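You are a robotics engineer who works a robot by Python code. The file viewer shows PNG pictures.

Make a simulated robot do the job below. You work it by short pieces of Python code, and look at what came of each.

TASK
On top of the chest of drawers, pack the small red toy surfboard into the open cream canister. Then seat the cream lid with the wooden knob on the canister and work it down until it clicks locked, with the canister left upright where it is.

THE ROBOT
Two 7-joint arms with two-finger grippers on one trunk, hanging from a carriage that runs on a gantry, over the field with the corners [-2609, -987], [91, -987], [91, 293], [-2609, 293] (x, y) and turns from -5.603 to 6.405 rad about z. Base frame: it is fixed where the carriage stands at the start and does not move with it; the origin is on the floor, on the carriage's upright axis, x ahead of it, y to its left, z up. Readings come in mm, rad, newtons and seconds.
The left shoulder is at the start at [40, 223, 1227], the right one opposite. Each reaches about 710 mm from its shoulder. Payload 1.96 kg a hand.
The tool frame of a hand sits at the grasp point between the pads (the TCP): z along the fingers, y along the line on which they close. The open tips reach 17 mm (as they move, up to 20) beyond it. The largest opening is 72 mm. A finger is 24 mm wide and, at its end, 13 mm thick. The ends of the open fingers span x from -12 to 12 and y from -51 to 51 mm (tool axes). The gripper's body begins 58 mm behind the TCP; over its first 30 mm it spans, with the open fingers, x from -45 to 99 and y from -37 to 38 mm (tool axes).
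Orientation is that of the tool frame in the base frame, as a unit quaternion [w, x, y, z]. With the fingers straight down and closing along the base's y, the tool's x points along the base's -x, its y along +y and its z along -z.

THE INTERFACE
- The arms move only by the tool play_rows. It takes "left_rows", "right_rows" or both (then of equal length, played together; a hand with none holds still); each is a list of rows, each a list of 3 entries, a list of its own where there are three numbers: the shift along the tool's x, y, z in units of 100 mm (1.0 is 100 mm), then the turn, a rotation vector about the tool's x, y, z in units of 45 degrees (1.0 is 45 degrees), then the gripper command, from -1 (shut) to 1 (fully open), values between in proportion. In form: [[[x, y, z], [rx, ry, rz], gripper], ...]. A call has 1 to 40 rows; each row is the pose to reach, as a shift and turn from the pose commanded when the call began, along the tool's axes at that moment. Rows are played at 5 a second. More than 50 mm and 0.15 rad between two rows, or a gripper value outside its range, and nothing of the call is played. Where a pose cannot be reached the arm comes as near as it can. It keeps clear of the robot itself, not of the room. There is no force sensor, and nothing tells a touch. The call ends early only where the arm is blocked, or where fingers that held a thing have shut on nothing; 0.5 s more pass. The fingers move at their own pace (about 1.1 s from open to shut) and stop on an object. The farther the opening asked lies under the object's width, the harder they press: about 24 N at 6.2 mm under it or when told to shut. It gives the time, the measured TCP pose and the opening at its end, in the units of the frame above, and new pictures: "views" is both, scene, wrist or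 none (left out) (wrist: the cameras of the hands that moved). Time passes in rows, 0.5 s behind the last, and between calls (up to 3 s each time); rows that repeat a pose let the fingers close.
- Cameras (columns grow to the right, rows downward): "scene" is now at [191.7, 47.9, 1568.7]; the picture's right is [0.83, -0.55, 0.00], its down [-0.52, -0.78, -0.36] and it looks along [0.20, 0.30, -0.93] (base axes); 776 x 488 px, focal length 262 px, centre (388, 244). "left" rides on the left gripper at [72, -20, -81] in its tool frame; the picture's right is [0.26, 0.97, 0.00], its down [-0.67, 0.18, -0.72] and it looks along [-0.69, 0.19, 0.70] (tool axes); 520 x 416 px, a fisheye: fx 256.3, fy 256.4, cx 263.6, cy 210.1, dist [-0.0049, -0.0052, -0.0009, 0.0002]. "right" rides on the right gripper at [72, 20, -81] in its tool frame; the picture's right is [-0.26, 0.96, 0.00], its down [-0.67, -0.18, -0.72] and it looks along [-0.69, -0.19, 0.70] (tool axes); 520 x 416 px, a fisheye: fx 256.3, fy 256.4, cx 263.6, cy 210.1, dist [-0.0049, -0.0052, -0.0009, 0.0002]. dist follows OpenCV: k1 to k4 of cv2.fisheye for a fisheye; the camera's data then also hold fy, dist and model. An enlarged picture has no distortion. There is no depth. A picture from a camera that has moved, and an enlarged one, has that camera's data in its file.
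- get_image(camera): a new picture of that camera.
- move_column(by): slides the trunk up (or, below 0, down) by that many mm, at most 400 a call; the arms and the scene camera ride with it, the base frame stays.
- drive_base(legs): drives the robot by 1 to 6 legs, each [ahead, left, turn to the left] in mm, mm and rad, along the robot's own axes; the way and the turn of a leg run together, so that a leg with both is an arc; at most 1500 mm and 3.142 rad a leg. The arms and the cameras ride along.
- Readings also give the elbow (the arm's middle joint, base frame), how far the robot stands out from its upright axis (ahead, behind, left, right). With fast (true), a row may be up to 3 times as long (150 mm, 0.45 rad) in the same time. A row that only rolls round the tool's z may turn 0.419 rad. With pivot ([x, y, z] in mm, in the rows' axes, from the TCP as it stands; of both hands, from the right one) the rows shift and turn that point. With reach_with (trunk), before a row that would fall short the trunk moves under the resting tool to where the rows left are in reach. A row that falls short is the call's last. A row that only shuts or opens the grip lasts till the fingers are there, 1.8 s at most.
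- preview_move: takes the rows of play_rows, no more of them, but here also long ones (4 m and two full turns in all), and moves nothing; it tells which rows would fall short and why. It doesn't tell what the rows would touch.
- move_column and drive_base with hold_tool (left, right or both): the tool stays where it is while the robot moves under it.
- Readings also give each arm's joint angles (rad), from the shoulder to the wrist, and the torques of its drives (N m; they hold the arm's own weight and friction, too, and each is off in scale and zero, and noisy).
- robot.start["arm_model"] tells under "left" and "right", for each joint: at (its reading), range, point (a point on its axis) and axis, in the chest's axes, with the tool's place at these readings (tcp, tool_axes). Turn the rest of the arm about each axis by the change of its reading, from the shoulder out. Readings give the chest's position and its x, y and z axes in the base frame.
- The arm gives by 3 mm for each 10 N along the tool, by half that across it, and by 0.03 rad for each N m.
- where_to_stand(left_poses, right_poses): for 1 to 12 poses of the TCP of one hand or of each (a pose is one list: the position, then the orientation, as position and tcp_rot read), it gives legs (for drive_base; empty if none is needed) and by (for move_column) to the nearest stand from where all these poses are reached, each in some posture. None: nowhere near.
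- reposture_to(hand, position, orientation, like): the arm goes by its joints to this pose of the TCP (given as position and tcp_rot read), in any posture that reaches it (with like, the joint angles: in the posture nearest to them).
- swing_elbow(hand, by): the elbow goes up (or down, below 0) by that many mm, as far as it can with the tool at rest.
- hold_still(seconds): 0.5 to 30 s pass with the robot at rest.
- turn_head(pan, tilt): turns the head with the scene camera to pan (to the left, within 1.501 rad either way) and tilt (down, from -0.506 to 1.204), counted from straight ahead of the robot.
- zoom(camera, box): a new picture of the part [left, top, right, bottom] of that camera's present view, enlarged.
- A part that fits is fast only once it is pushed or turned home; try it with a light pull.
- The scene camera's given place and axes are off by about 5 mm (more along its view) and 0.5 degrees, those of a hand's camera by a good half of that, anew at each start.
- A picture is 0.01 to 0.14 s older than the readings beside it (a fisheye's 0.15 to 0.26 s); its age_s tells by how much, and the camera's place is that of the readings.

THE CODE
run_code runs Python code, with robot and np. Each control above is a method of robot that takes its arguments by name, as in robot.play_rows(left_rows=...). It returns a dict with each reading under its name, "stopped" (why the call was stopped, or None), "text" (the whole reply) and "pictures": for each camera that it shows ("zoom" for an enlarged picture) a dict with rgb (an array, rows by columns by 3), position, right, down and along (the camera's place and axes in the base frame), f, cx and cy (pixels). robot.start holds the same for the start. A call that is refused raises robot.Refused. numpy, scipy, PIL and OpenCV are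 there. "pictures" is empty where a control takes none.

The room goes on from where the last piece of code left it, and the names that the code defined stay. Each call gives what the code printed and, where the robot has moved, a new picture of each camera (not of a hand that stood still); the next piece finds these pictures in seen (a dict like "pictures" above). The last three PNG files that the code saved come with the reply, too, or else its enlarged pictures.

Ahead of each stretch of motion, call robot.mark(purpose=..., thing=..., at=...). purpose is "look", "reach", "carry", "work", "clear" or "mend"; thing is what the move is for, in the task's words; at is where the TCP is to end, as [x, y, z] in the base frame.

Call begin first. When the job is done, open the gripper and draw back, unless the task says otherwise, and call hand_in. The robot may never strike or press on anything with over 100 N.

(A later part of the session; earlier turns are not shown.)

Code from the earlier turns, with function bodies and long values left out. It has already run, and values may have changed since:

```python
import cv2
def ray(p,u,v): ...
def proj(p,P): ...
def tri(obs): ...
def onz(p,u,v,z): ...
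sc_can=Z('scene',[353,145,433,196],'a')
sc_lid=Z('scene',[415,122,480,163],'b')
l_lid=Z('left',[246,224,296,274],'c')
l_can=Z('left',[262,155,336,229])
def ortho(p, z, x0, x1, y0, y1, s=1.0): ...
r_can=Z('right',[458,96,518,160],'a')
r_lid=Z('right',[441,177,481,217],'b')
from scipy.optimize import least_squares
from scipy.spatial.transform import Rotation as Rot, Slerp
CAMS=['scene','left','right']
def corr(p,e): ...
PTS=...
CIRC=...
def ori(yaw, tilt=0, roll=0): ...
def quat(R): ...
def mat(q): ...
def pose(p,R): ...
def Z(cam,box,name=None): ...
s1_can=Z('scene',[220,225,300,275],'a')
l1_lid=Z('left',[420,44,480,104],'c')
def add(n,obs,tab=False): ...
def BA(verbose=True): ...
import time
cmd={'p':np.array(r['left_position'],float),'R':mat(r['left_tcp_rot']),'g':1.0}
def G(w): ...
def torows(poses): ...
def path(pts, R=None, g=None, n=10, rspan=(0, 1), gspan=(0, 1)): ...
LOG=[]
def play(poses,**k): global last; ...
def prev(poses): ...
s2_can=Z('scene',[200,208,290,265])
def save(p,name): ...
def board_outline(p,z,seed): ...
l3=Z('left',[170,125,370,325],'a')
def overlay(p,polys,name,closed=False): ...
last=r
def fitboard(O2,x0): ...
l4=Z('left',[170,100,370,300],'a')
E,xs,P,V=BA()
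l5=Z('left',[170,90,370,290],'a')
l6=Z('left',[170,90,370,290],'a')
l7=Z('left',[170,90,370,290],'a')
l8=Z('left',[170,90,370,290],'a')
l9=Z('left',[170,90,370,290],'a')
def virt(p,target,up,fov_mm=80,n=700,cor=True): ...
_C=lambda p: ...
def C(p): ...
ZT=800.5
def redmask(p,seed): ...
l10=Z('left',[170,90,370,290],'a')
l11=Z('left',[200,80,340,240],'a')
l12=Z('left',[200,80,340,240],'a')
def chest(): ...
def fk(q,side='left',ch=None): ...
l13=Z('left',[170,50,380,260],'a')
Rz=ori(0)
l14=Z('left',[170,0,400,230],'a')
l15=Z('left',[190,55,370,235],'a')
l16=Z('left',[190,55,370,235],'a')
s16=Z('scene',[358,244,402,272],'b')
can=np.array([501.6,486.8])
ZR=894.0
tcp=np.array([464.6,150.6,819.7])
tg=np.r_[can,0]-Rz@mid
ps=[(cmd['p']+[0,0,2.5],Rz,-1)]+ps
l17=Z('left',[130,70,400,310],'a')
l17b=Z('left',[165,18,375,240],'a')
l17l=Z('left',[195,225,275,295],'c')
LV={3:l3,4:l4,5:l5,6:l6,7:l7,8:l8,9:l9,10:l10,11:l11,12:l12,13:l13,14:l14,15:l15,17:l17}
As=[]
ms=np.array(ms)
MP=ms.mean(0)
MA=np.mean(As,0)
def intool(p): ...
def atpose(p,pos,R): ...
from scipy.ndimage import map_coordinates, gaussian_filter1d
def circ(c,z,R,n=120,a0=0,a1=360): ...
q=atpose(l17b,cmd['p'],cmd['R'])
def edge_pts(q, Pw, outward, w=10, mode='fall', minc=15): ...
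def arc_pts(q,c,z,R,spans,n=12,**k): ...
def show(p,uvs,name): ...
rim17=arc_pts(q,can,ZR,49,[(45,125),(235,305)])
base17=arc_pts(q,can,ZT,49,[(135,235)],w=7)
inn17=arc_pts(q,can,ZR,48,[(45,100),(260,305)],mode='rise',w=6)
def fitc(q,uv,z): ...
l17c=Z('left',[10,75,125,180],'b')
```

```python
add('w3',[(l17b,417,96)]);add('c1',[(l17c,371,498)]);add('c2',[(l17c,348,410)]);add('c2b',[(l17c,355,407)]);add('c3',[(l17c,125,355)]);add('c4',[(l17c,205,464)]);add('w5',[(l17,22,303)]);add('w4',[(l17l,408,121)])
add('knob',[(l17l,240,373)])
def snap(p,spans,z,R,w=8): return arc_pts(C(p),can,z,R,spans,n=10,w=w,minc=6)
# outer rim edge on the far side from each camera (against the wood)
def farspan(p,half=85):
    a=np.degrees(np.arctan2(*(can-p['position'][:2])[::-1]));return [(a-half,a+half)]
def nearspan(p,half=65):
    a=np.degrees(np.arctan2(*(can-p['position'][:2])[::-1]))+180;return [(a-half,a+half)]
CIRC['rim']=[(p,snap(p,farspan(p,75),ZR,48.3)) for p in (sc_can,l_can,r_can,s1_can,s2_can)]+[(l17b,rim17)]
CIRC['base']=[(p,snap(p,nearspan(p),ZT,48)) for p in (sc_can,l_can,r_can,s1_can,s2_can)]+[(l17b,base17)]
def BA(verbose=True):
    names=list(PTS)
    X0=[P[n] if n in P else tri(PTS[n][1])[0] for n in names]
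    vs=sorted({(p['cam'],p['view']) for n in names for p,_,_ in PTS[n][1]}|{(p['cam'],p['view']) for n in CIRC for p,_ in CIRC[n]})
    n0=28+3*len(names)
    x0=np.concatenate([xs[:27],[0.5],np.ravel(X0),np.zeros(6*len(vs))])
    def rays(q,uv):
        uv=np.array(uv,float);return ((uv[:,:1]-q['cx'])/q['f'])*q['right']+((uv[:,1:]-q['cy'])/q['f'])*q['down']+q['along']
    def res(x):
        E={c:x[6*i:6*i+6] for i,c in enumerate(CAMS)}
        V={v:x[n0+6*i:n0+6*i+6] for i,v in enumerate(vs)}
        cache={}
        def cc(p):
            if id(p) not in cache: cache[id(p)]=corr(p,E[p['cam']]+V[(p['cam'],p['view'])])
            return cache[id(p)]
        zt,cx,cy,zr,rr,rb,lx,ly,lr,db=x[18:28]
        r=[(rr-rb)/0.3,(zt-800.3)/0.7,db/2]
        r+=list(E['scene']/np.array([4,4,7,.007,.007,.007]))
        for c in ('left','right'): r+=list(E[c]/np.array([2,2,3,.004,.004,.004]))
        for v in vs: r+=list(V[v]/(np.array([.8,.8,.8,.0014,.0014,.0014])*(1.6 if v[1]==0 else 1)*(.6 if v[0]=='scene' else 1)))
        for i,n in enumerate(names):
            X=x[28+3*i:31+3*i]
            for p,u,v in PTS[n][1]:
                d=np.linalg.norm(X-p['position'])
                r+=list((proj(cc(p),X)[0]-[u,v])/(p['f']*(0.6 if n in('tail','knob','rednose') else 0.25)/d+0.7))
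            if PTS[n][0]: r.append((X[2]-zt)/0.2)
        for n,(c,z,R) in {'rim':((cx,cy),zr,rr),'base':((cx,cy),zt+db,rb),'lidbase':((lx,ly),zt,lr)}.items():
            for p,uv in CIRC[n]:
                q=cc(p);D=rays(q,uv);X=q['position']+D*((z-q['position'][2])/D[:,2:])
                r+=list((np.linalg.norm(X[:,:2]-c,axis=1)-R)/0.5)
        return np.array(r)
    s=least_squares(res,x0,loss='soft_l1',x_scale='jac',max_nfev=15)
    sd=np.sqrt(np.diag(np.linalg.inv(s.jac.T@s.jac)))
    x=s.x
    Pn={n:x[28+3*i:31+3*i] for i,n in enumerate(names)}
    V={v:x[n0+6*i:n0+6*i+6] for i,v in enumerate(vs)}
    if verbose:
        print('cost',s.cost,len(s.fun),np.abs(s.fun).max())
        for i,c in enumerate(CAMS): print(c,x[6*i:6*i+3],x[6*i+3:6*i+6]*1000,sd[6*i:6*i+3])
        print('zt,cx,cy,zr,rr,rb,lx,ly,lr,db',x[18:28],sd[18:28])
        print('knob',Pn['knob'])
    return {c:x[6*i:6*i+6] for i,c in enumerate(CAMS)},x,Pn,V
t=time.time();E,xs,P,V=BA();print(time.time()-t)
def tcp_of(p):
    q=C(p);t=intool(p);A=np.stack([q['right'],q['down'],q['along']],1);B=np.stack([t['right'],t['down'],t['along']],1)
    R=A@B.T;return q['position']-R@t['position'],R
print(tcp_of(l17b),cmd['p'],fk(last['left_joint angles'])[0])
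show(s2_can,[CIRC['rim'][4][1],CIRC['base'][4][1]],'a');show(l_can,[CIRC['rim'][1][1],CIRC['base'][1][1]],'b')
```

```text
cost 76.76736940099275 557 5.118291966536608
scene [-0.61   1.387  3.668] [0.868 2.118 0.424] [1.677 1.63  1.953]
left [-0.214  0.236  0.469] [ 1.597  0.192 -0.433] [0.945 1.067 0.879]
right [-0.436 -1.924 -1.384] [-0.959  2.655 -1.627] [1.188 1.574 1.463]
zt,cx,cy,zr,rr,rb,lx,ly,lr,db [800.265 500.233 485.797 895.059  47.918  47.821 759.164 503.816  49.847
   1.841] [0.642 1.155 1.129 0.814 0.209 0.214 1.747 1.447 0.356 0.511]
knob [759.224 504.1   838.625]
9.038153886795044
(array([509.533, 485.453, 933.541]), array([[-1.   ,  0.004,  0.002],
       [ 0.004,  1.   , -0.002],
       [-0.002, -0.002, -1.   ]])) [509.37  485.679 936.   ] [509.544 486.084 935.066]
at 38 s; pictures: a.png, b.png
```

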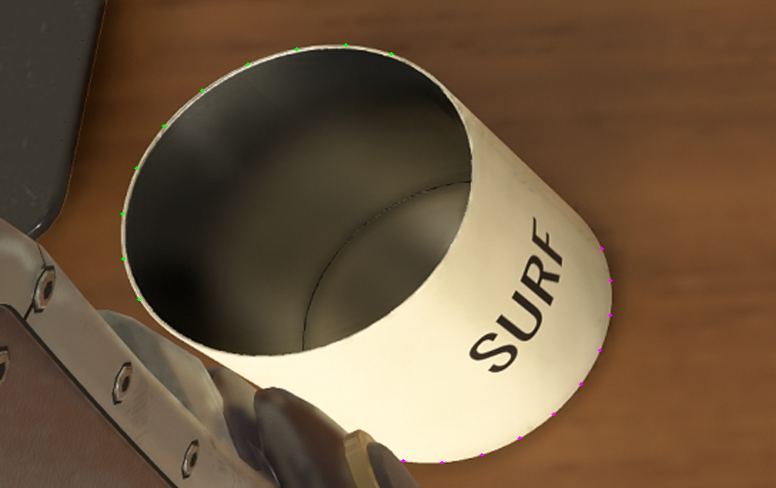

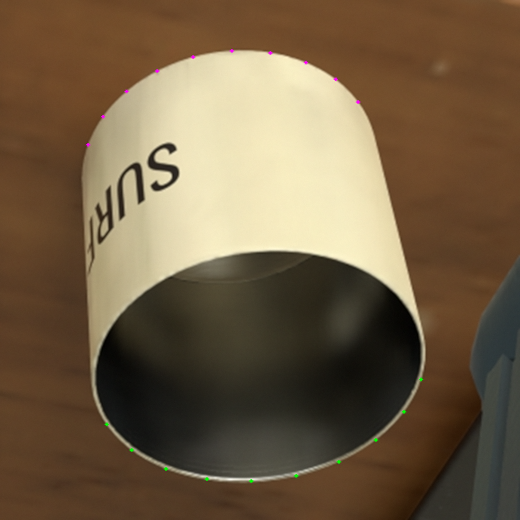

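```python
from scipy.spatial import ConvexHull
can=xs[19:21].copy();ZR=xs[21];ZT=xs[18]
sv=np.array([0,.5,2,5,10,15,20,25,30,35,40,45,50,55,60,65,70,75,80,85,86.6])
hw=np.array([1.2,2.8,4.8,7.2,9.6,11,11.7,12.25,12.45,12.55,12.5,12.35,11.9,11.3,10.5,9.3,8,6.2,4,1.4,0.1])
def bmodel(th): return np.array([[s_,h*np.cos(a),th/2*(h/12.5)**.5*np.sin(a)] for s_,h in zip(sv,hw) for a in np.linspace(0,2*np.pi,24,endpoint=False)])
def hull_d(uv,pts):
    H=ConvexHull(uv);return (np.array(pts)@H.equations[:,:2].T+H.equations[:,2]).max(1)
sil_l=[(318,121),(333,140),(331,180),(316,238),(297,290),(283,325),(255,390),(222,462),(195,495),(180,508),(168,509),(170,480),(212,326),(232,272),(258,205),(283,155),(303,127)]
sil_s=[(350,388),(337,370),(361,370),(327,250),(364,250),(322,130),(357,130)]
qt=intool(l16);qs=C(s16)
def bpose(x):
    B=np.array([[-1,0,0],[0,0,1],[0,1,0.]])  # board axes in the tool frame
    return (bmodel(x[6])-[43.3,0,0])@(Rot.from_rotvec(x[3:6]).as_matrix()@B).T+x[:3]
def res(x):
    X=bpose(x)
    return np.r_[hull_d(proj(qt,X),sil_l)/1.5,hull_d(proj(qs,X@Rz.T+tcp+x[7:10]),sil_s)/2,x[7:10]/1.0,(x[6]-5.5)/1,(X[:,2].max()-19)/1.5]
f=least_squares(res,[6,0,6.5,0,0,0,5.5,0,0,0],x_scale=[1,1,1,.02,.02,.02,1,1,1,1],diff_step=None,loss='soft_l1')
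X=bpose(f.x);print(f.x,f.fun.round(1),X.min(0),X.max(0));BX=X
overlay(qt,[X[::3]],'a')
```

```text
[ 6.561  1.345  5.478  0.151  0.067  0.006  5.057 -0.397 -0.353 -0.155] [-0.5 -0.   1.4  0.5 -0.3 -0.4 -0.1  2.2 -0.  -0.  -0.2  0.5  0.2 -0.3
  0.2  0.4  0.7  0.1  0.4 -0.3 -1.2 -0.1 -1.3 -1.1 -0.4 -0.4 -0.2 -0.4
 -0.8] [-36.649  -1.755  -7.809] [49.845  4.608 17.771]
at 38 s; pictures: a.png
```

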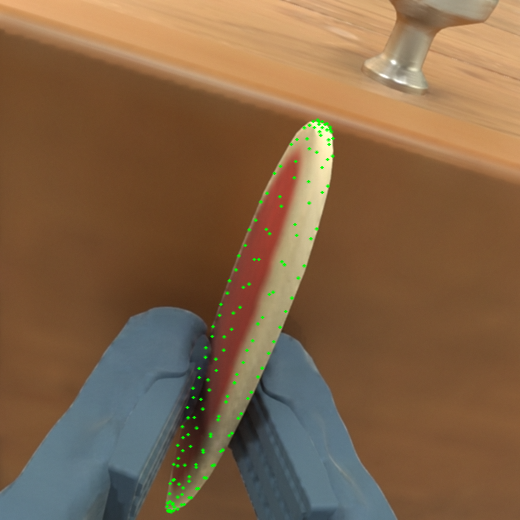

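```python
pin=cmd['p']+[-2.7,-0.8,0];pin[2]=846
robot.mark(purpose='carry',thing='small red toy surfboard',at=pin.tolist())
z0=cmd['p'][2];p0=cmd['p'].copy()
ps=path([pin],n=9)
ps=[(np.r_[p0[:2]+(pin[:2]-p0[:2])*min(1,(z0-p[2])/11),p[2]],R,g) for p,R,g in ps]
r=play(ps)
l18=Z('left',[100,0,440,310],'a');s18=Z('scene',[180,180,300,280],'b')
```

```text
t: 40.1
view 18 cmd [506.67  484.879 846.   ] meas [506.0, 485.0, 844.0] diff [-0.67   0.121 -2.   ] rot err deg [ 0.    -0.115 -0.229] w 3.9
q [2.585, 0.791, -1.494, 2.292, -0.503, -0.023, -0.452] tau [0.83, -8.45, -2.25, -1.09, 0.01, 0.02, -0.12] elbow [518.5, 382.9, 1264.3] chest [84.5, 280.2, 1127.7]
at 40 s; pictures: scene, left, a.png, b.png
```

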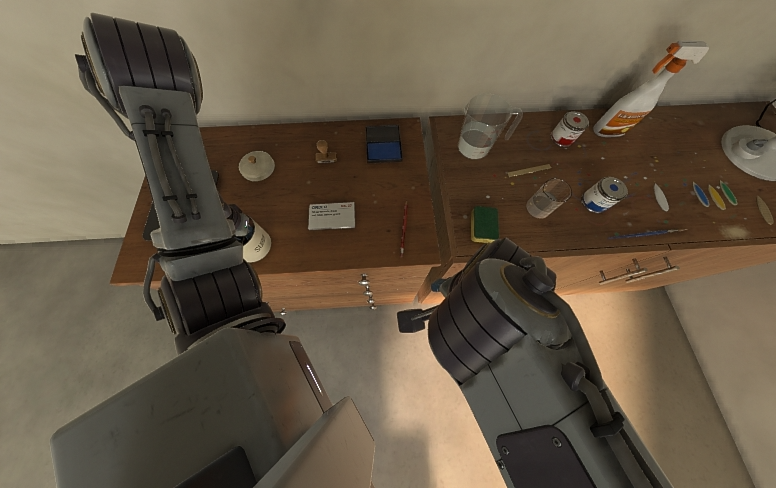

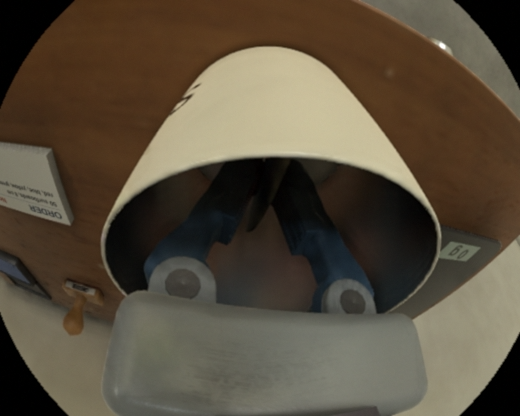

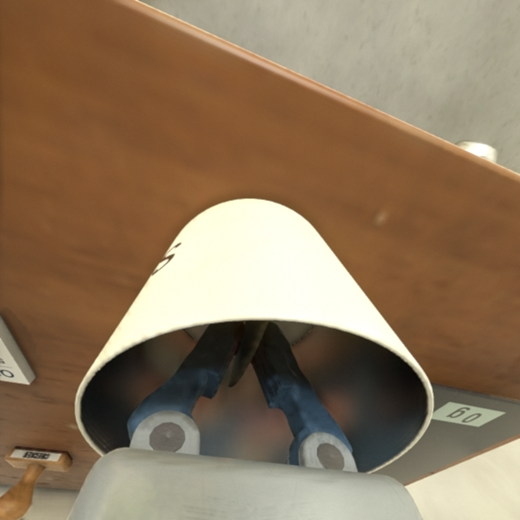

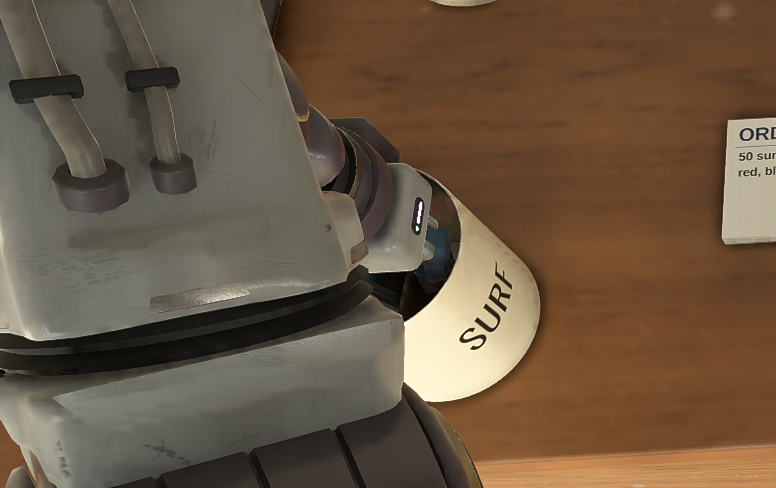

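```python
l18b=Z('left',[95,140,260,305]);l18c=Z('left',[285,150,450,315]);l18d=Z('left',[170,30,370,200])
robot.mark(purpose='clear',thing='small red toy surfboard',at=[float(pin[0]),float(pin[1]),940])
save_cmd=dict(cmd);cmd['g']=G(24)
ps=[(cmd['p'],cmd['R'],G(24))]+path([[pin[0],pin[1],925],[pin[0],pin[1],935],[pin[0]+8,pin[1]+.5,940]],n=7);cmd.update(save_cmd)
print(np.array([p for p,_,_ in ps]))
r=play(ps)
l19=Z('left',[165,5,375,215],'a');s19=Z('scene',[225,140,290,190],'b');l19l=Z('left',[195,220,275,295],'c')
```

```text
[[506.67  484.879 846.   ]
 [506.671 484.879 853.422]
 [506.678 484.88  867.145]
 [506.729 484.883 884.649]
 [506.946 484.897 903.413]
 [507.682 484.943 920.899]
 [510.067 485.092 934.367]
 [514.67  485.379 940.   ]]
t: 42.8
view 19 cmd [514.67  485.379 940.   ] meas [516.4, 486.0, 939.5] diff [ 1.73   0.621 -0.5  ] rot err deg [ 0.    -0.115 -0.229] w 24.1
q [2.639, 0.443, -1.717, 2.349, -0.604, -0.358, -0.445] tau [2.26, -8.3, -2.83, -2.89, -0.09, -0.16, -0.04] elbow [469.7, 335.4, 1323.3] chest [84.6, 280.1, 1127.6]
at 43 s; pictures: scene, left, a.png, b.png, c.png
```

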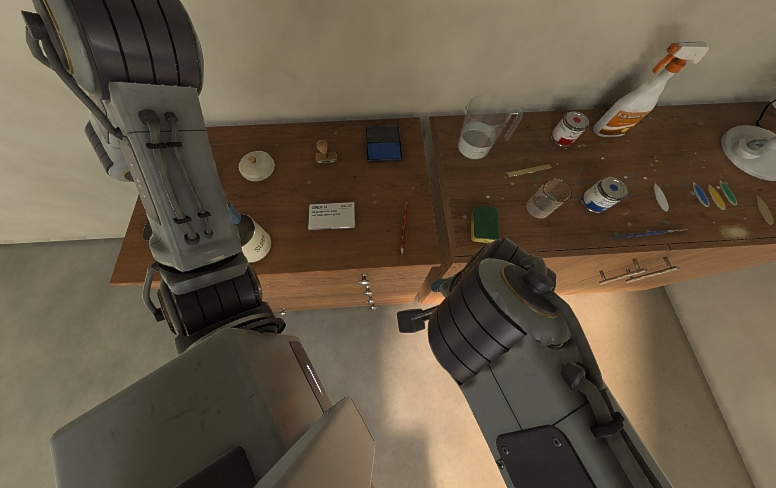

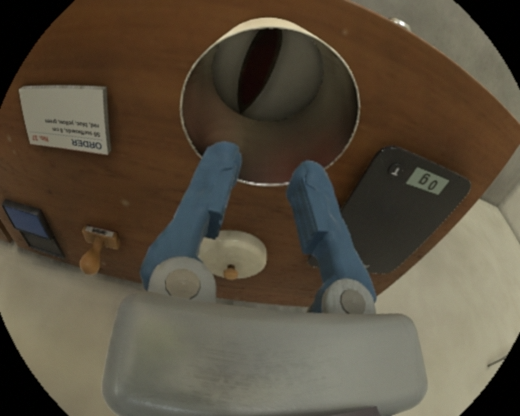

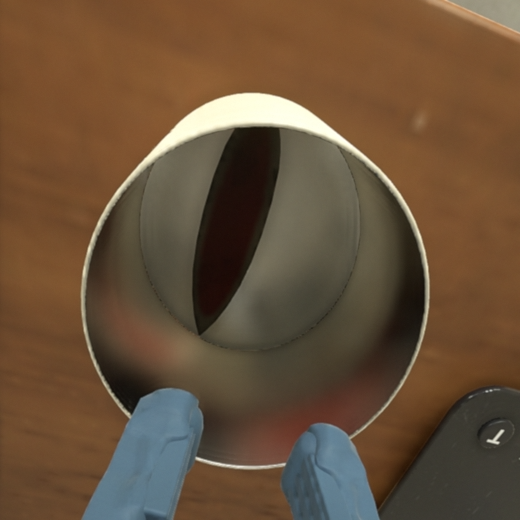

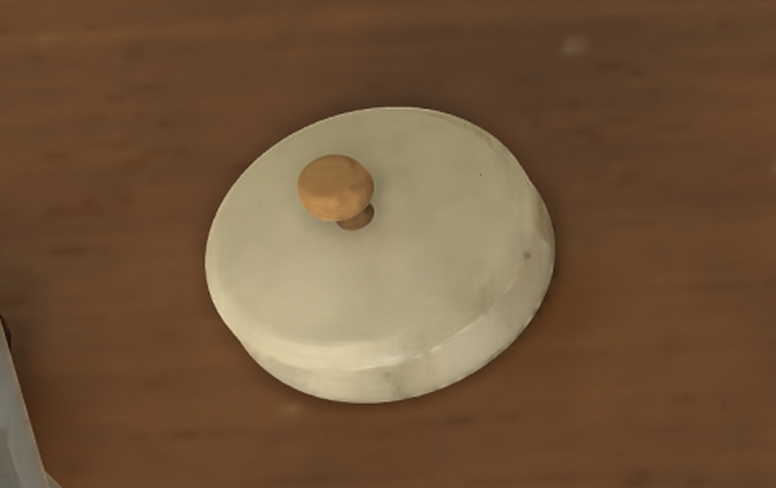

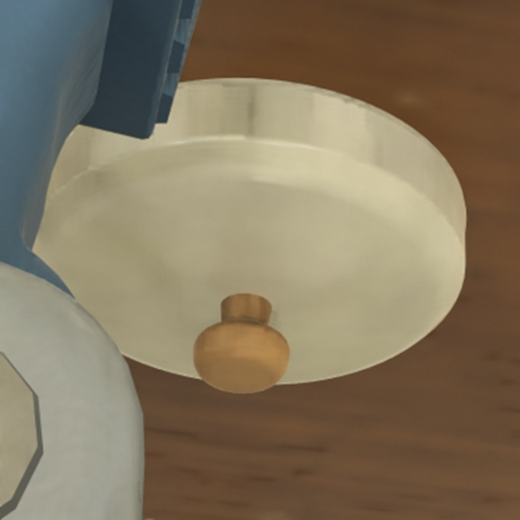

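```python
q=atpose(l19,[515,485.4,938],cmd['R'])
rim19=arc_pts(q,can,ZR,48,[(40,130),(230,305),(-14,8)]);base19=arc_pts(q,can,ZT+2,48,[(140,230)],w=7)
q=atpose(l18,[506.6,484.8,844],cmd['R'])
rim18=arc_pts(q,can,ZR,48,[(75,135),(235,285)],w=14);base18=arc_pts(q,can,ZT+2,48,[(150,235)],w=7)
CIRC['rim']+=[(l19,rim19),(l18,rim18)];CIRC['base']+=[(l19,base19),(l18,base18)]
add('w3',[(l19,420,120),(l18,381,216)]);add('w4',[(l19l,409,99),(s19,291,409)]);add('w2',[(s19,575,45)]);add('knob',[(s19,335,188),(l19l,241,356)])
add('c1',[(l18,28,385)])
lid=xs[24:26].copy()
def lidspan(p,half=70):
    a=np.degrees(np.arctan2(*(lid-p['position'][:2])[::-1]))+180;return [(a-half,a+half)]
CIRC['lidbase']=[(p,arc_pts(C(p),lid,ZT,49.8,lidspan(p),n=10,w=8,minc=5)) for p in (sc_lid,l_lid,r_lid,l1_lid,s19)]+[(l19l,arc_pts(C(l19l),lid,ZT,49.8,[(110,195)],n=10,w=10,minc=5))]
E,xs,P,V=BA()
can=xs[19:21].copy();ZR=xs[21];ZT=xs[18];lid=xs[24:26].copy()
for p in (l17b,l18,l19): print(tcp_of(p)[0],[c['p'] for v,c,_ in LOG if v==p['view']])
prof=[(49.8,0),(49.8,15.5),(47,19.5),(42,21),(5.3,24),(5.3,31),(9,34.5),(10,38),(9,41),(5,43)]
def revo(c,z,prof,n=60): return [circ(c,z+h,R,max(14,int(n*R/50))) for R,h in prof]
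overlay(l19l,revo(lid,ZT,prof),'a');overlay(s19,revo(lid,ZT,prof),'b');show(l18,[rim18,base18],'c')
```

```text
cost 78.93219694589106 704 5.094729448296594
scene [-0.943  1.43   3.567] [ 0.784  2.244 -0.266] [1.548 1.523 1.741]
left [-0.194  0.075  0.489] [ 2.212  0.583 -0.826] [0.881 0.967 0.783]
right [-0.342 -2.025 -1.581] [-1.093  2.804 -2.173] [1.162 1.545 1.429]
zt,cx,cy,zr,rr,rb,lx,ly,lr,db [800.266 499.929 486.146 894.898  47.983  47.853 758.975 504.313  50.088
   1.777] [0.64  0.972 0.992 0.779 0.17  0.188 1.461 1.314 0.231 0.474]
knob [758.796 504.404 838.784]
[509.362 485.756 933.748] [array([509.37 , 485.679, 936.   ])]
[506.455 485.218 844.869] [array([506.67 , 484.879, 846.   ])]
[516.68  486.625 938.233] [array([514.67 , 485.379, 940.   ])]
at 43 s; pictures: a.png, b.png, c.png
```

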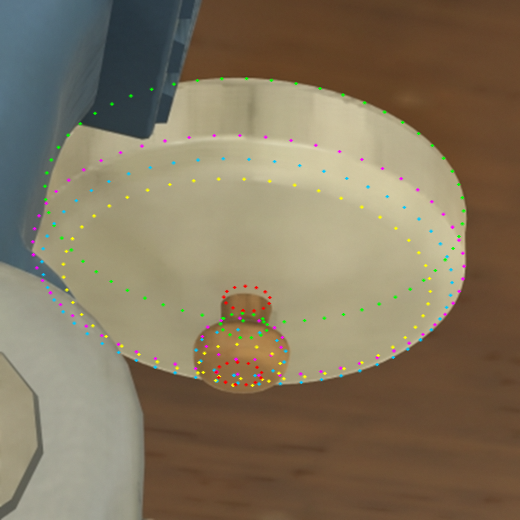

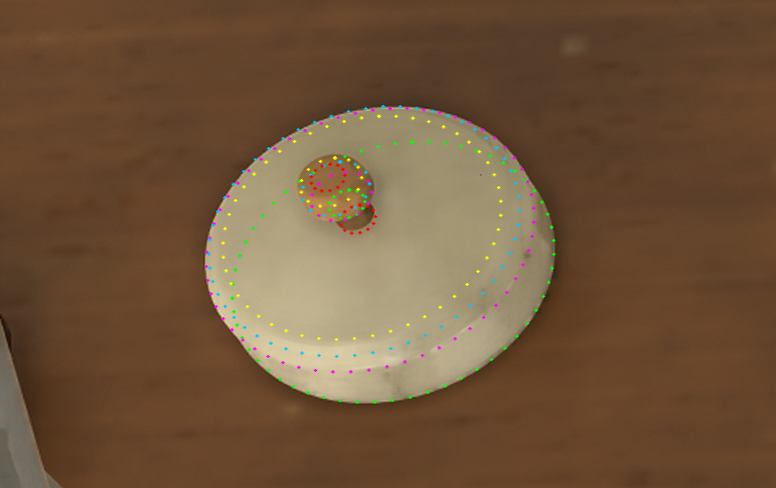

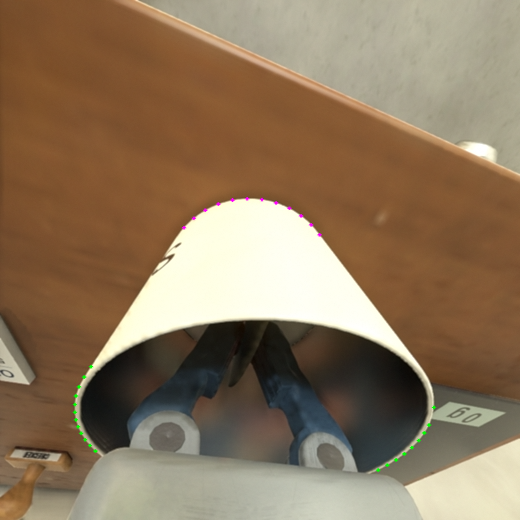

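```python
gl=np.r_[lid-[0.5,0.4],847.3]
robot.mark(purpose='reach',thing='cream lid with the wooden knob',at=gl.tolist())
ps=path([[640,495,950],gl+[0,0,95],gl+[0,0,30]],g=G(40),n=11)
prev(ps+[(gl,Rz,0),(gl+[0,0,60],Rz,0),([620,495,965],Rz,0),([500,486,957],Rz,0),([500,486,910],Rz,0)])
r=play(ps)
l20=Z('left',[150,25,380,235],'a');s20=Z('scene',[205,115,305,195],'b')
```

```text
every row is in reach
t: 45.4
view 20 cmd [758.475 503.913 877.3  ] meas [758.5, 502.6, 874.9] diff [ 0.025 -1.313 -2.4  ] rot err deg [-0.344  0.    -0.229] w 39.3
q [2.463, 1.124, -1.107, 0.997, -0.41, -0.888, -0.003] tau [2.65, -12.66, -0.94, -4.59, 0.03, -0.01, -0.13] elbow [543.2, 423.6, 1191.3] chest [84.6, 280.1, 1127.7]
at 45 s; pictures: scene, left, a.png, b.png
```

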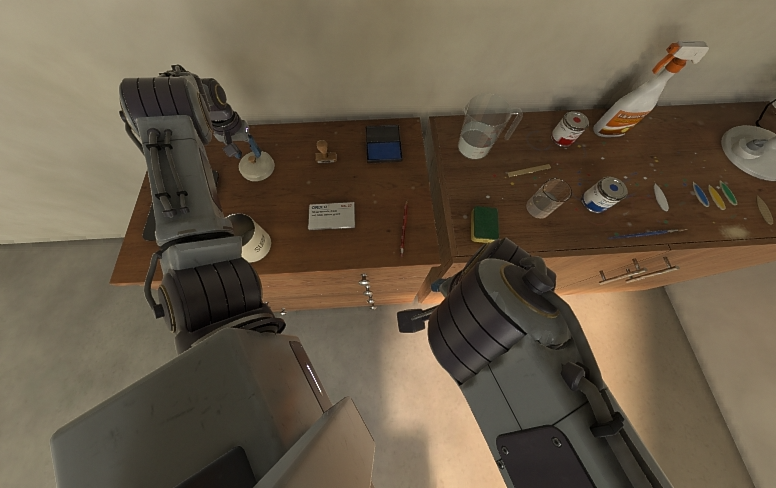

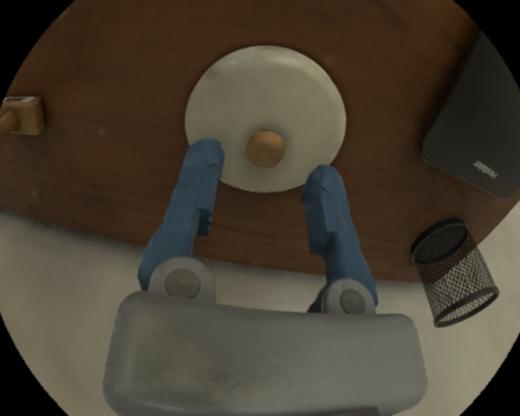

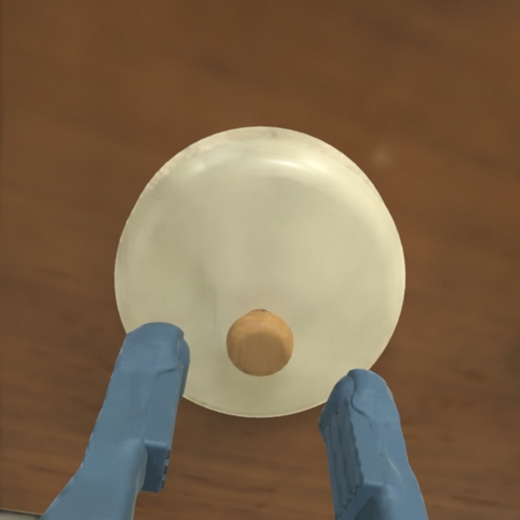

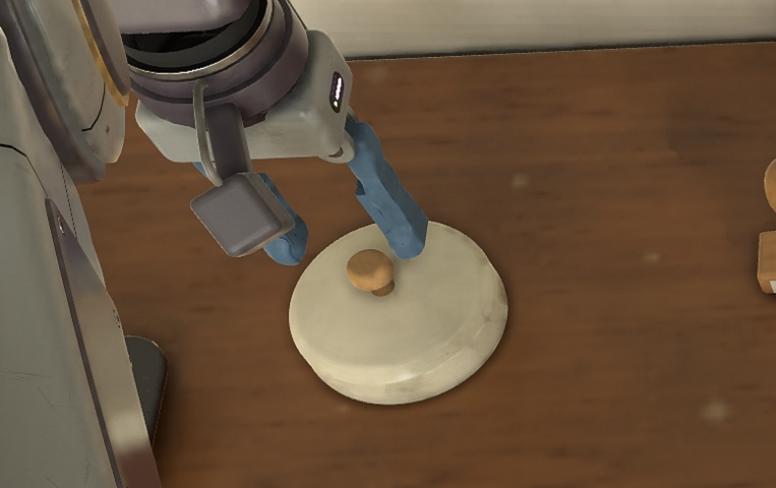

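```python
def lid_pts(s):
    # s: R, skirt height, shoulder radii/heights
    pr=[(s[0],0),(s[0],s[1]),(s[0]-1,s[2]),(s[0]-3.5,s[3]),(40,s[4]),(20,25.2)]
    return np.concatenate([circ((0,0),h,R,91) for R,h in pr])
def knob_pts(k):
    a=np.radians(np.linspace(-70,85,12));e=k[3]
    sg=lambda v:np.sign(v)*np.abs(v)**e
    return np.concatenate([circ((0,0),k[1]+k[2]*sg(np.sin(t)),k[0]*sg(np.cos(t)),33) for t in a])
def hull_edges(q,X,w=8,minc=4,n=70,mode='fall',skipblue=True):
    uv=proj(q,X);H=ConvexHull(uv);c=uv[H.vertices];c=np.r_[c,c[:1]]
    L=np.r_[0,np.cumsum(np.linalg.norm(np.diff(c,axis=0),axis=1))];t=np.linspace(0,L[-1],n,endpoint=False)
    a=np.stack([np.interp(t,L,c[:,0]),np.interp(t,L,c[:,1])],1);tn=np.roll(a,-1,0)-np.roll(a,1,0)
    im=cv2.GaussianBlur(q['rgb'].astype(np.float32),(0,0),0.8);ch=im[...,2];blue=(im[...,2]>im[...,0]*1.02).astype(np.float32);out=[]
    for i in range(n):
        nn=np.array([tn[i,1],-tn[i,0]]);nn/=np.linalg.norm(nn)
        if nn@(a[i]-a.mean(0))<0:nn=-nn
        tt=np.arange(-w,w,.1);xy=a[i]+tt[:,None]*nn
        if xy.min()<1 or xy[:,0].max()>ch.shape[1]-1 or xy[:,1].max()>ch.shape[0]-1: continue
        if skipblue and map_coordinates(blue,[xy[:,1]-.5,xy[:,0]-.5],order=1).max()>0: continue
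        g=np.gradient(gaussian_filter1d(map_coordinates(ch,[xy[:,1]-.5,xy[:,0]-.5],order=1),4))*10
        k=np.argmin(g) if mode=='fall' else np.argmax(g)
        if abs(g[k])>minc: out.append(tuple(xy[k]))
    return out
S0=np.array([50,16,18.5,20.5,22.5]);K0=np.array([10,38.5,6,.8])
Lw=np.r_[lid,ZT]
views=[sc_lid,l_lid,r_lid,l1_lid,s19,l20]
obs=[(C(p),hull_edges(C(p),lid_pts(S0)+Lw),hull_edges(C(p),knob_pts(K0)+Lw,n=24,mode='rise',w=7,minc=8)) for p in views]
def res(x):
    S,K=x[:5],x[5:9];r=[(S-S0)/[.3,2,2,2,2],(K-K0)/[1,1,1,.3]]
    for i,(q,a,b) in enumerate(obs):
        dlt=x[9+3*i:12+3*i];sc=np.linalg.norm(Lw-q['position'])/q['f']/0.25
        r+=[hull_d(proj(q,lid_pts(S)+Lw+dlt),a)*sc,hull_d(proj(q,knob_pts(K)+Lw+dlt),b)*sc,dlt/1.5]
    return np.concatenate(r)
f=least_squares(res,np.r_[S0,K0,np.zeros(3*len(obs))],loss='cauchy',max_nfev=25)
SL,KN=f.x[:5],f.x[5:9];print(SL,KN,f.x[9:].reshape(-1,3))
Lw20=Lw+f.x[-3:];tp,tR=tcp_of(l20);print('lid in tool',tR.T@(Lw20-tp),Lw20-tp,tp,tR,fk(last['left_joint angles'])[:2])
show(l20,obs[-1][1:],'a');show(r_lid,obs[2][1:],'b')
```

```text
[50.144 15.099 17.086 19.644 22.5  ] [10.604 38.355  6.433  0.803] [[ 0.351 -0.016 -0.328]
 [-0.211 -0.029  0.247]
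 [-0.288 -0.149  0.242]
 [ 0.223 -0.012 -0.235]
 [-0.158 -0.095  0.158]
 [-0.451 -1.67  -0.584]]
lid in tool [-0.251  1.66  75.342] [  0.294   1.242 -75.35 ] [758.231 501.401 875.031] [[-1.     0.003  0.001]
 [ 0.003  1.    -0.006]
 [-0.001 -0.006 -1.   ]] (array([759.95 , 502.164, 876.598]), array([[-1.   ,  0.004, -0.   ],
       [ 0.004,  1.   , -0.005],
       [ 0.   , -0.005, -1.   ]]))
at 45 s; pictures: a.png, b.png
```

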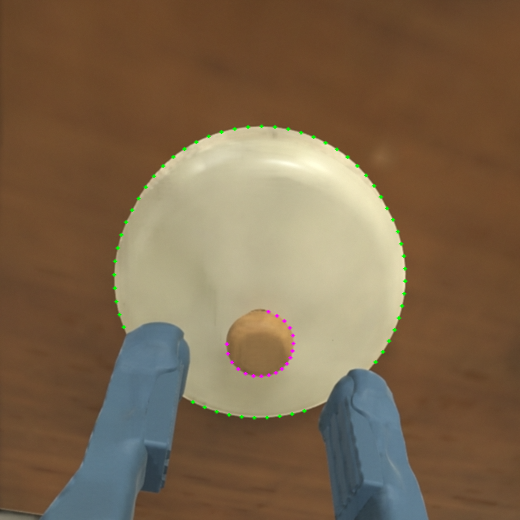

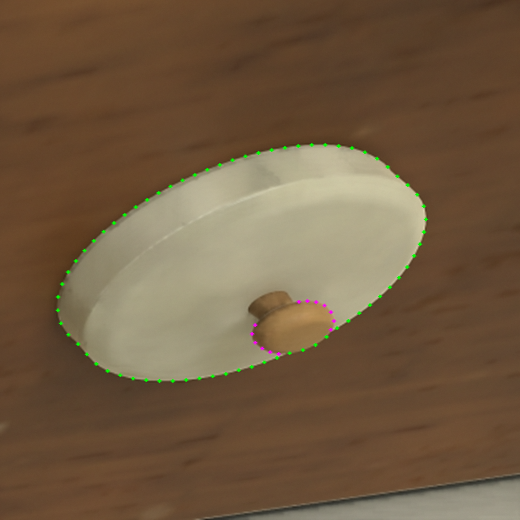

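```python
gl=cmd['p']+[0.2,1.2,-30.0]
robot.mark(purpose='reach',thing='cream lid with the wooden knob',at=gl.tolist())
ps=path([gl],g=G(33),n=5)+[(gl,Rz,G(26)),(gl,Rz,-1)]
r=play(ps)
l21=Z('left',[135,35,395,275],'a');s21=Z('scene',[215,125,295,185],'b');l21k=Z('left',[205,120,335,250],'c')
```

```text
t: 47.9
view 21 cmd [758.675 505.113 847.3  ] meas [759.8, 503.6, 845.7] diff [ 1.125 -1.513 -1.6  ] rot err deg [ 0.     0.    -0.115] w 17.7
q [2.327, 1.197, -0.962, 0.934, -0.365, -0.866, -0.028] tau [2.7, -10.79, -0.74, -5.02, 0.01, -0.1, -0.08] elbow [546.5, 422.8, 1166.7] chest [84.6, 280.0, 1127.6]
at 48 s; pictures: scene, left, a.png, b.png, c.png
```

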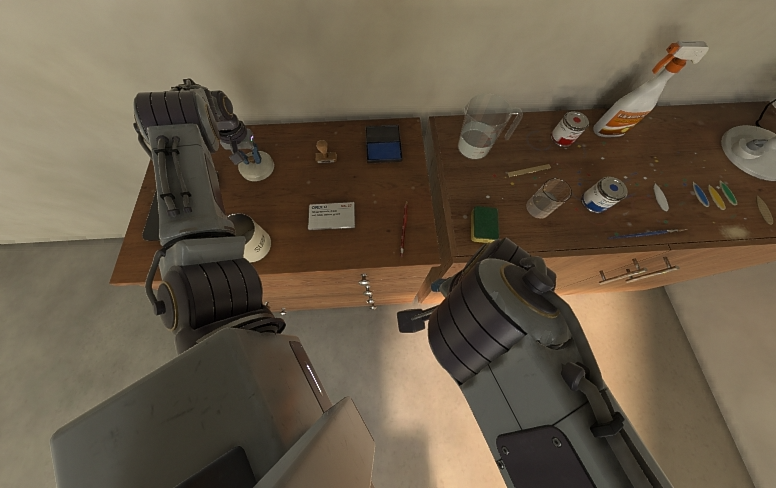

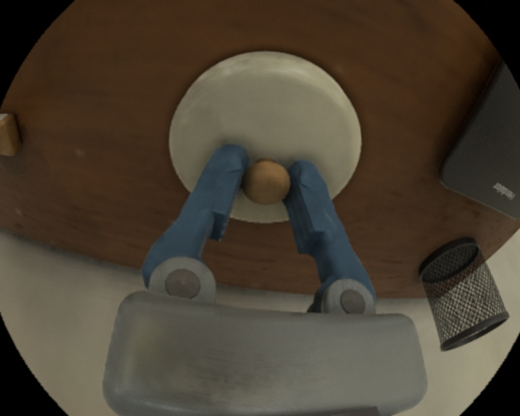

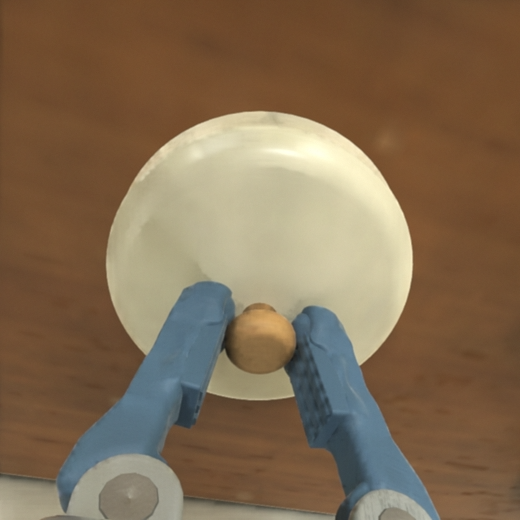

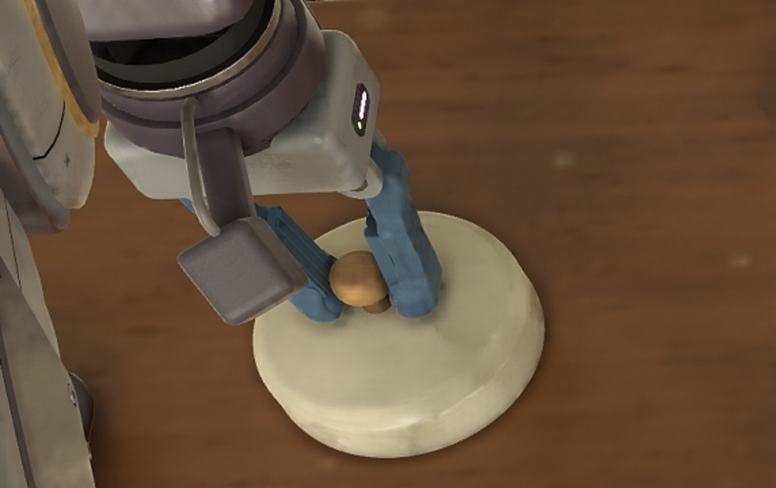

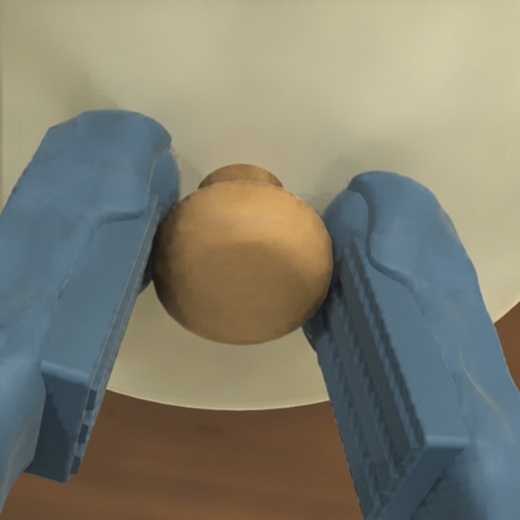

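```python
def fit_lid(p,x0=(0,0,45.4,0,0),w=9,showname=None,use=None):
    q=intool(p);x=np.array(x0,float);LP=lid_pts(SL);KP=knob_pts(KN)
    def tf(x,X): return (X*[-1,1,-1])@Rot.from_rotvec([x[3],x[4],0]).as_matrix().T+x[:3]
    for it in range(3):
        a=hull_edges(q,tf(x,LP),w=w if it==0 else 5,n=90);b=hull_edges(q,tf(x,KP),n=30,mode='rise',w=w if it==0 else 5,minc=8)
        if use: a=[t for t in a if use(*t)]
        f=least_squares(lambda x:np.r_[hull_d(proj(q,tf(x,LP)),a),hull_d(proj(q,tf(x,KP)),b)]/.5,x+1e-3,loss='cauchy',x_scale=[1,1,1,.02,.02]);x=f.x
    print('lid base centre in tool',x[:3],'tilt deg',np.degrees(x[3:]),'rms px',np.median(np.abs(f.fun))*.5,len(a),len(b))
    if showname: show(p,[a,b],showname)
    return x
lid21=fit_lid(l21)
hv=np.array([500.0,485.9,956.5])
robot.mark(purpose='carry',thing='cream lid with the wooden knob',at=[500.0,486.0,940.0])
ps=path([gl+[0,0,105],[700,500,975],[580,490,968],hv],n=16)
ps=[(cmd['p']+[0,0,2.5],Rz,-1)]+ps
print(np.array([p for p,_,_ in ps]))
r=play(ps)
l22=Z('left',[135,20,395,270],'a');s22=Z('scene',[180,180,300,280],'b')
lid22=fit_lid(l22,lid21,showname='c')
```

```text
lid base centre in tool [ 1.314  0.796 44.622] tilt deg [ 0.067 -0.205] rms px 0.19656779641788802 76 16
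[[758.675 505.113 849.8  ]
 [758.543 505.102 855.244]
 [757.681 505.027 868.241]
 [754.973 504.793 885.402]
 [748.565 504.242 905.372]
 [736.066 503.18  925.64 ]
 [716.414 501.532 942.57 ]
 [691.537 499.486 954.072]
 [664.177 497.286 960.743]
 [636.185 495.096 963.978]
 [608.737 493.018 964.924]
 [582.716 491.125 964.394]
 [558.898 489.472 962.981]
 [538.01  488.104 961.138]
 [520.763 487.048 959.235]
 [507.859 486.316 957.593]
 [500.    485.9   956.5  ]]
t: 51.8
view 22 cmd [500.  485.9 956.5] meas [500.8, 486.6, 951.4] diff [ 0.8  0.7 -5.1] rot err deg [ 0.     0.    -0.115] w 17.2
q [2.66, 0.384, -1.784, 2.409, -0.602, -0.391, -0.504] tau [0.94, -7.08, -2.81, -2.63, 0.04, -0.14, -0.12] elbow [454.8, 333.3, 1335.1] chest [84.5, 280.0, 1127.6]
lid base centre in tool [ 1.404  0.889 44.333] tilt deg [-0.046 -0.111] rms px 0.2020305033699401 74 13
at 52 s; pictures: scene, left, a.png, b.png, c.png
```

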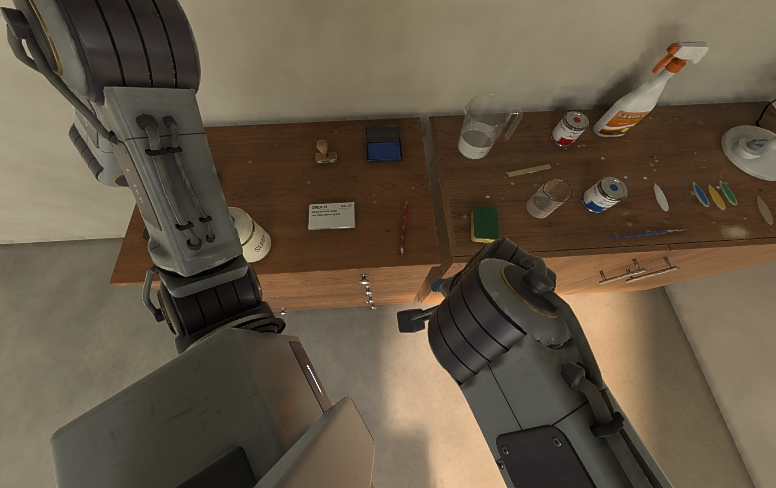

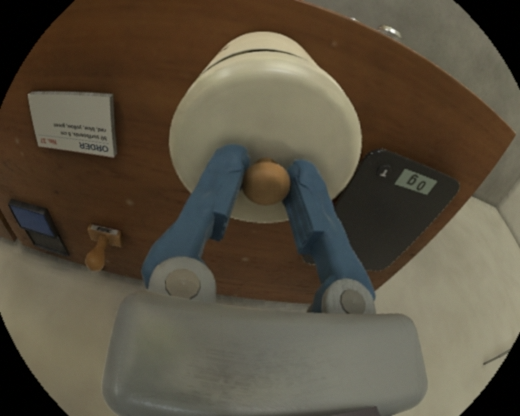

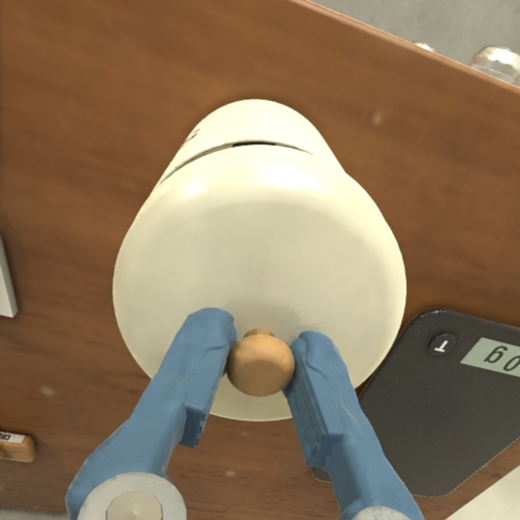

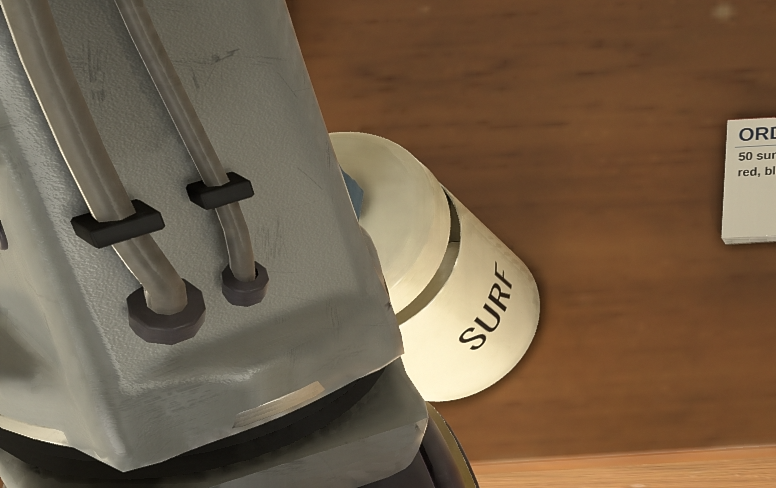

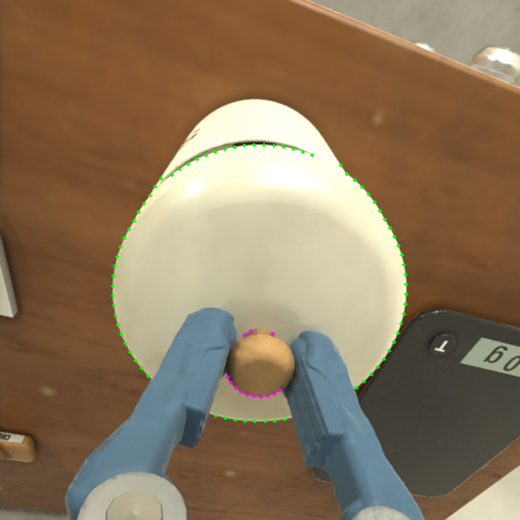

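```python
l22b=Z('left',[190,15,340,115],'a');l22c=Z('left',[20,75,130,175],'c');s22b=Z('scene',[210,203,290,268])
q=C(l22b)
base22=arc_pts(q,can,ZT+1.8,47.85,[(140,235)],w=12,n=16)
CIRC['base'].append((l22b,base22))
add('w3',[(l22,378,117)]);add('w5',[(l22,47,392)]);add('c1',[(l22,13,317)]);add('w2',[(l22,230,473)])
E,xs,P,V=BA();can=xs[19:21].copy();ZR=xs[21];ZT=xs[18]
tp,tR=tcp_of(l22b);print(tp,tR,fk(last['left_joint angles'])[0])
lid22=fit_lid(l22,lid22)
Lc=tp+tR@lid22[:3];print('lid base',Lc,'can',can,ZR)
qs=C(s22b)
a=[t for t in hull_edges(qs,lid_pts(SL)+Lc,n=120,w=10,skipblue=False)]
overlay(s22b,[circ(can,ZR,48),circ(Lc,Lc[2],50.1),circ(Lc,Lc[2]+15.1,50.1),circ(can,ZT+1.8,47.85)],'b')
overlay(l22b,[circ(can,ZR,46.9),circ(Lc,Lc[2],50.1),circ(can,ZT+1.8,47.85)],'a')
```

```text
cost 180.7649230187078 734 78.62267386333943
scene [-0.813  1.55   3.89 ] [ 0.828  2.254 -0.53 ] [1.539 1.527 1.725]
left [-0.368 -0.06   0.566] [ 1.611  0.62  -0.863] [0.878 0.958 0.769]
right [-0.399 -2.045 -1.426] [-1.238  2.894 -2.326] [1.16  1.558 1.416]
zt,cx,cy,zr,rr,rb,lx,ly,lr,db [800.272 499.732 485.829 894.816  47.971  47.85  758.634 504.045  50.055
   1.79 ] [0.639 0.952 0.977 0.767 0.169 0.184 1.437 1.3   0.231 0.46 ]
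knob [758.435 504.124 838.803]
[502.551 487.134 953.033] [[-1.     0.004  0.   ]
 [ 0.004  1.    -0.001]
 [-0.    -0.001 -1.   ]] [501.331 486.916 953.355]
lid base centre in tool [ 1.322  0.734 44.448] tilt deg [-0.077 -0.148] rms px 0.2011076890027823 74 13
lid base [501.246 487.827 908.585] can [499.732 485.829] 894.8159289630509
at 52 s; pictures: c.png, b.png, a.png
```

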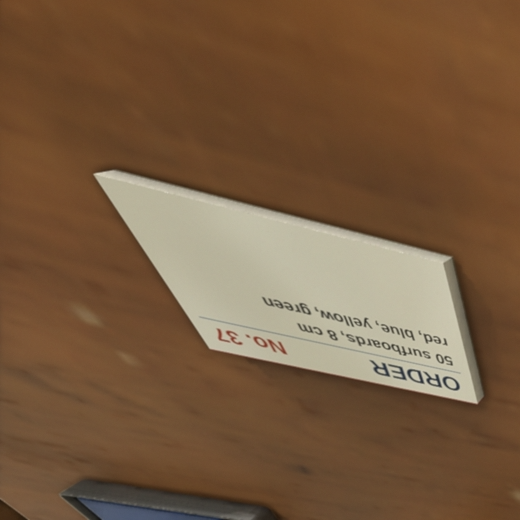

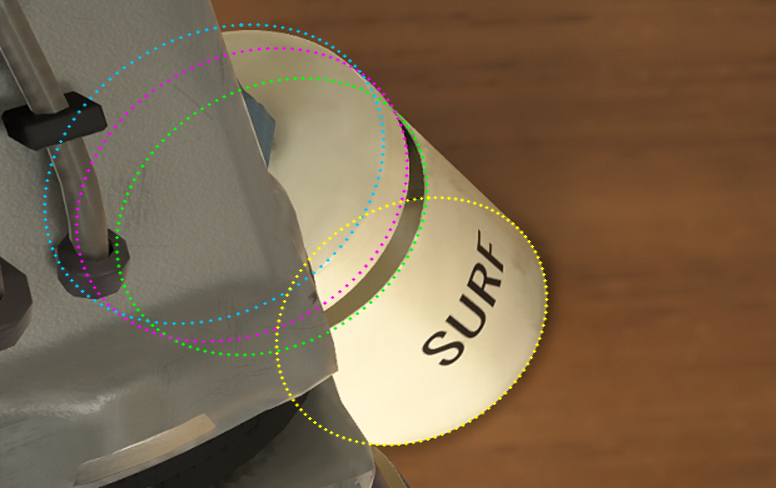

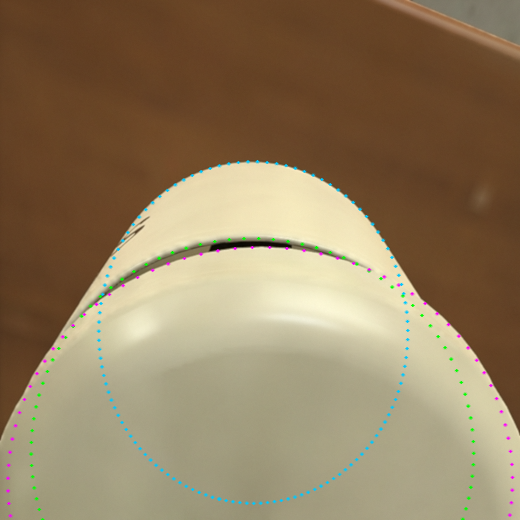

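```python
PTS['w2'][1].pop()
add('c1',[(l22c,478,404)]);add('c2',[(l22c,445,261)]);add('c3',[(l22c,94,174)]);add('c4',[(l22c,210,349)])
E,xs,P,V=BA(False);can=xs[19:21].copy();ZR=xs[21];ZT=xs[18]
tp,tR=tcp_of(l22b);lid22=fit_lid(l22,lid22);Lc=tp+tR@lid22[:3];print('BA lid',Lc,can,ZR)
CP=np.concatenate([circ(can,ZR,47.97,181),circ(can,ZT+1.8,47.85,181)])
qs=C(s22b);ql=C(l22b)
s_top=[t for t in hull_edges(qs,lid_pts(SL)+Lc,n=140,w=10,skipblue=False) if 232<t[0]<385 and t[1]<100]
s_lb=[t for t in arc_pts(qs,Lc,Lc[2],50.1,[(200,300)],n=40,w=7,minc=8) if t[0]>335 and t[1]>125]
s_ri=[t for t in arc_pts(qs,can,ZR,46.9,[(200,300)],n=40,w=7,mode='rise',minc=8) if t[0]>340 and t[1]>140]
s_cb=[t for t in hull_edges(qs,CP,n=140,w=8,skipblue=False) if t[0]>435 or (t[0]>380 and t[1]>400)]
l_c=[t for t in hull_edges(ql,CP,n=160,w=8) if t[1]<285]
l_ri=[t for t in arc_pts(ql,can,ZR,46.9,[(170,240)],n=20,w=4,mode='rise',minc=8)]
l_lb=[t for t in arc_pts(ql,Lc,Lc[2],50.1,[(170,235)],n=20,w=4,minc=8)]
def cd(q,uv,c,z,R): return np.array([np.linalg.norm(onz(q,u,v,z)[:2]-c[:2])-R for u,v in uv])
def res(x):
    # x[:3]: shift of hand and lid; x[3:6]: scene camera shift; x[6:9]: lid-in-hand error
    a=dict(qs);a['position']=qs['position']+x[3:6];b=dict(ql);b['position']=ql['position']+x[:3];L=Lc+x[:3]+x[6:9]
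    return np.r_[hull_d(proj(a,lid_pts(SL)+L),s_top)/1.2,cd(a,s_lb,L,L[2],50.1)/.4,cd(a,s_ri,can,ZR,46.85)/.4,hull_d(proj(a,CP),s_cb)/1.2,
      hull_d(proj(b,CP),l_c)/1.2,cd(b,l_ri,can,ZR,46.85)/.3,cd(b,l_lb,L,L[2],50.1)/.3,x[3:6]/.6,x[6:9]/.25,x[:3]/1.5]
f=least_squares(res,np.zeros(9)+1e-3,loss='soft_l1');print(f.x,np.abs(f.fun).mean())
L22=Lc+f.x[:3]+f.x[6:9];print('lid - canister',L22-np.r_[can,ZR])
show(s22b,[s_top,s_lb,s_ri,s_cb],'b');show(l22b,[l_c,l_ri,l_lb],'a')
```

```text
lid base centre in tool [ 1.236  0.766 44.445] tilt deg [-0.062 -0.123] rms px 0.19838975256692493 74 13
BA lid [501.487 487.843 908.191] [499.833 485.877] 894.8255079591083
[ 0.105  0.367 -2.57  -0.246 -0.11   0.736 -0.437  0.585 -0.047] 0.3920629166105531
lid - canister [ 1.321  2.918 10.749]
at 52 s; pictures: b.png, a.png
```

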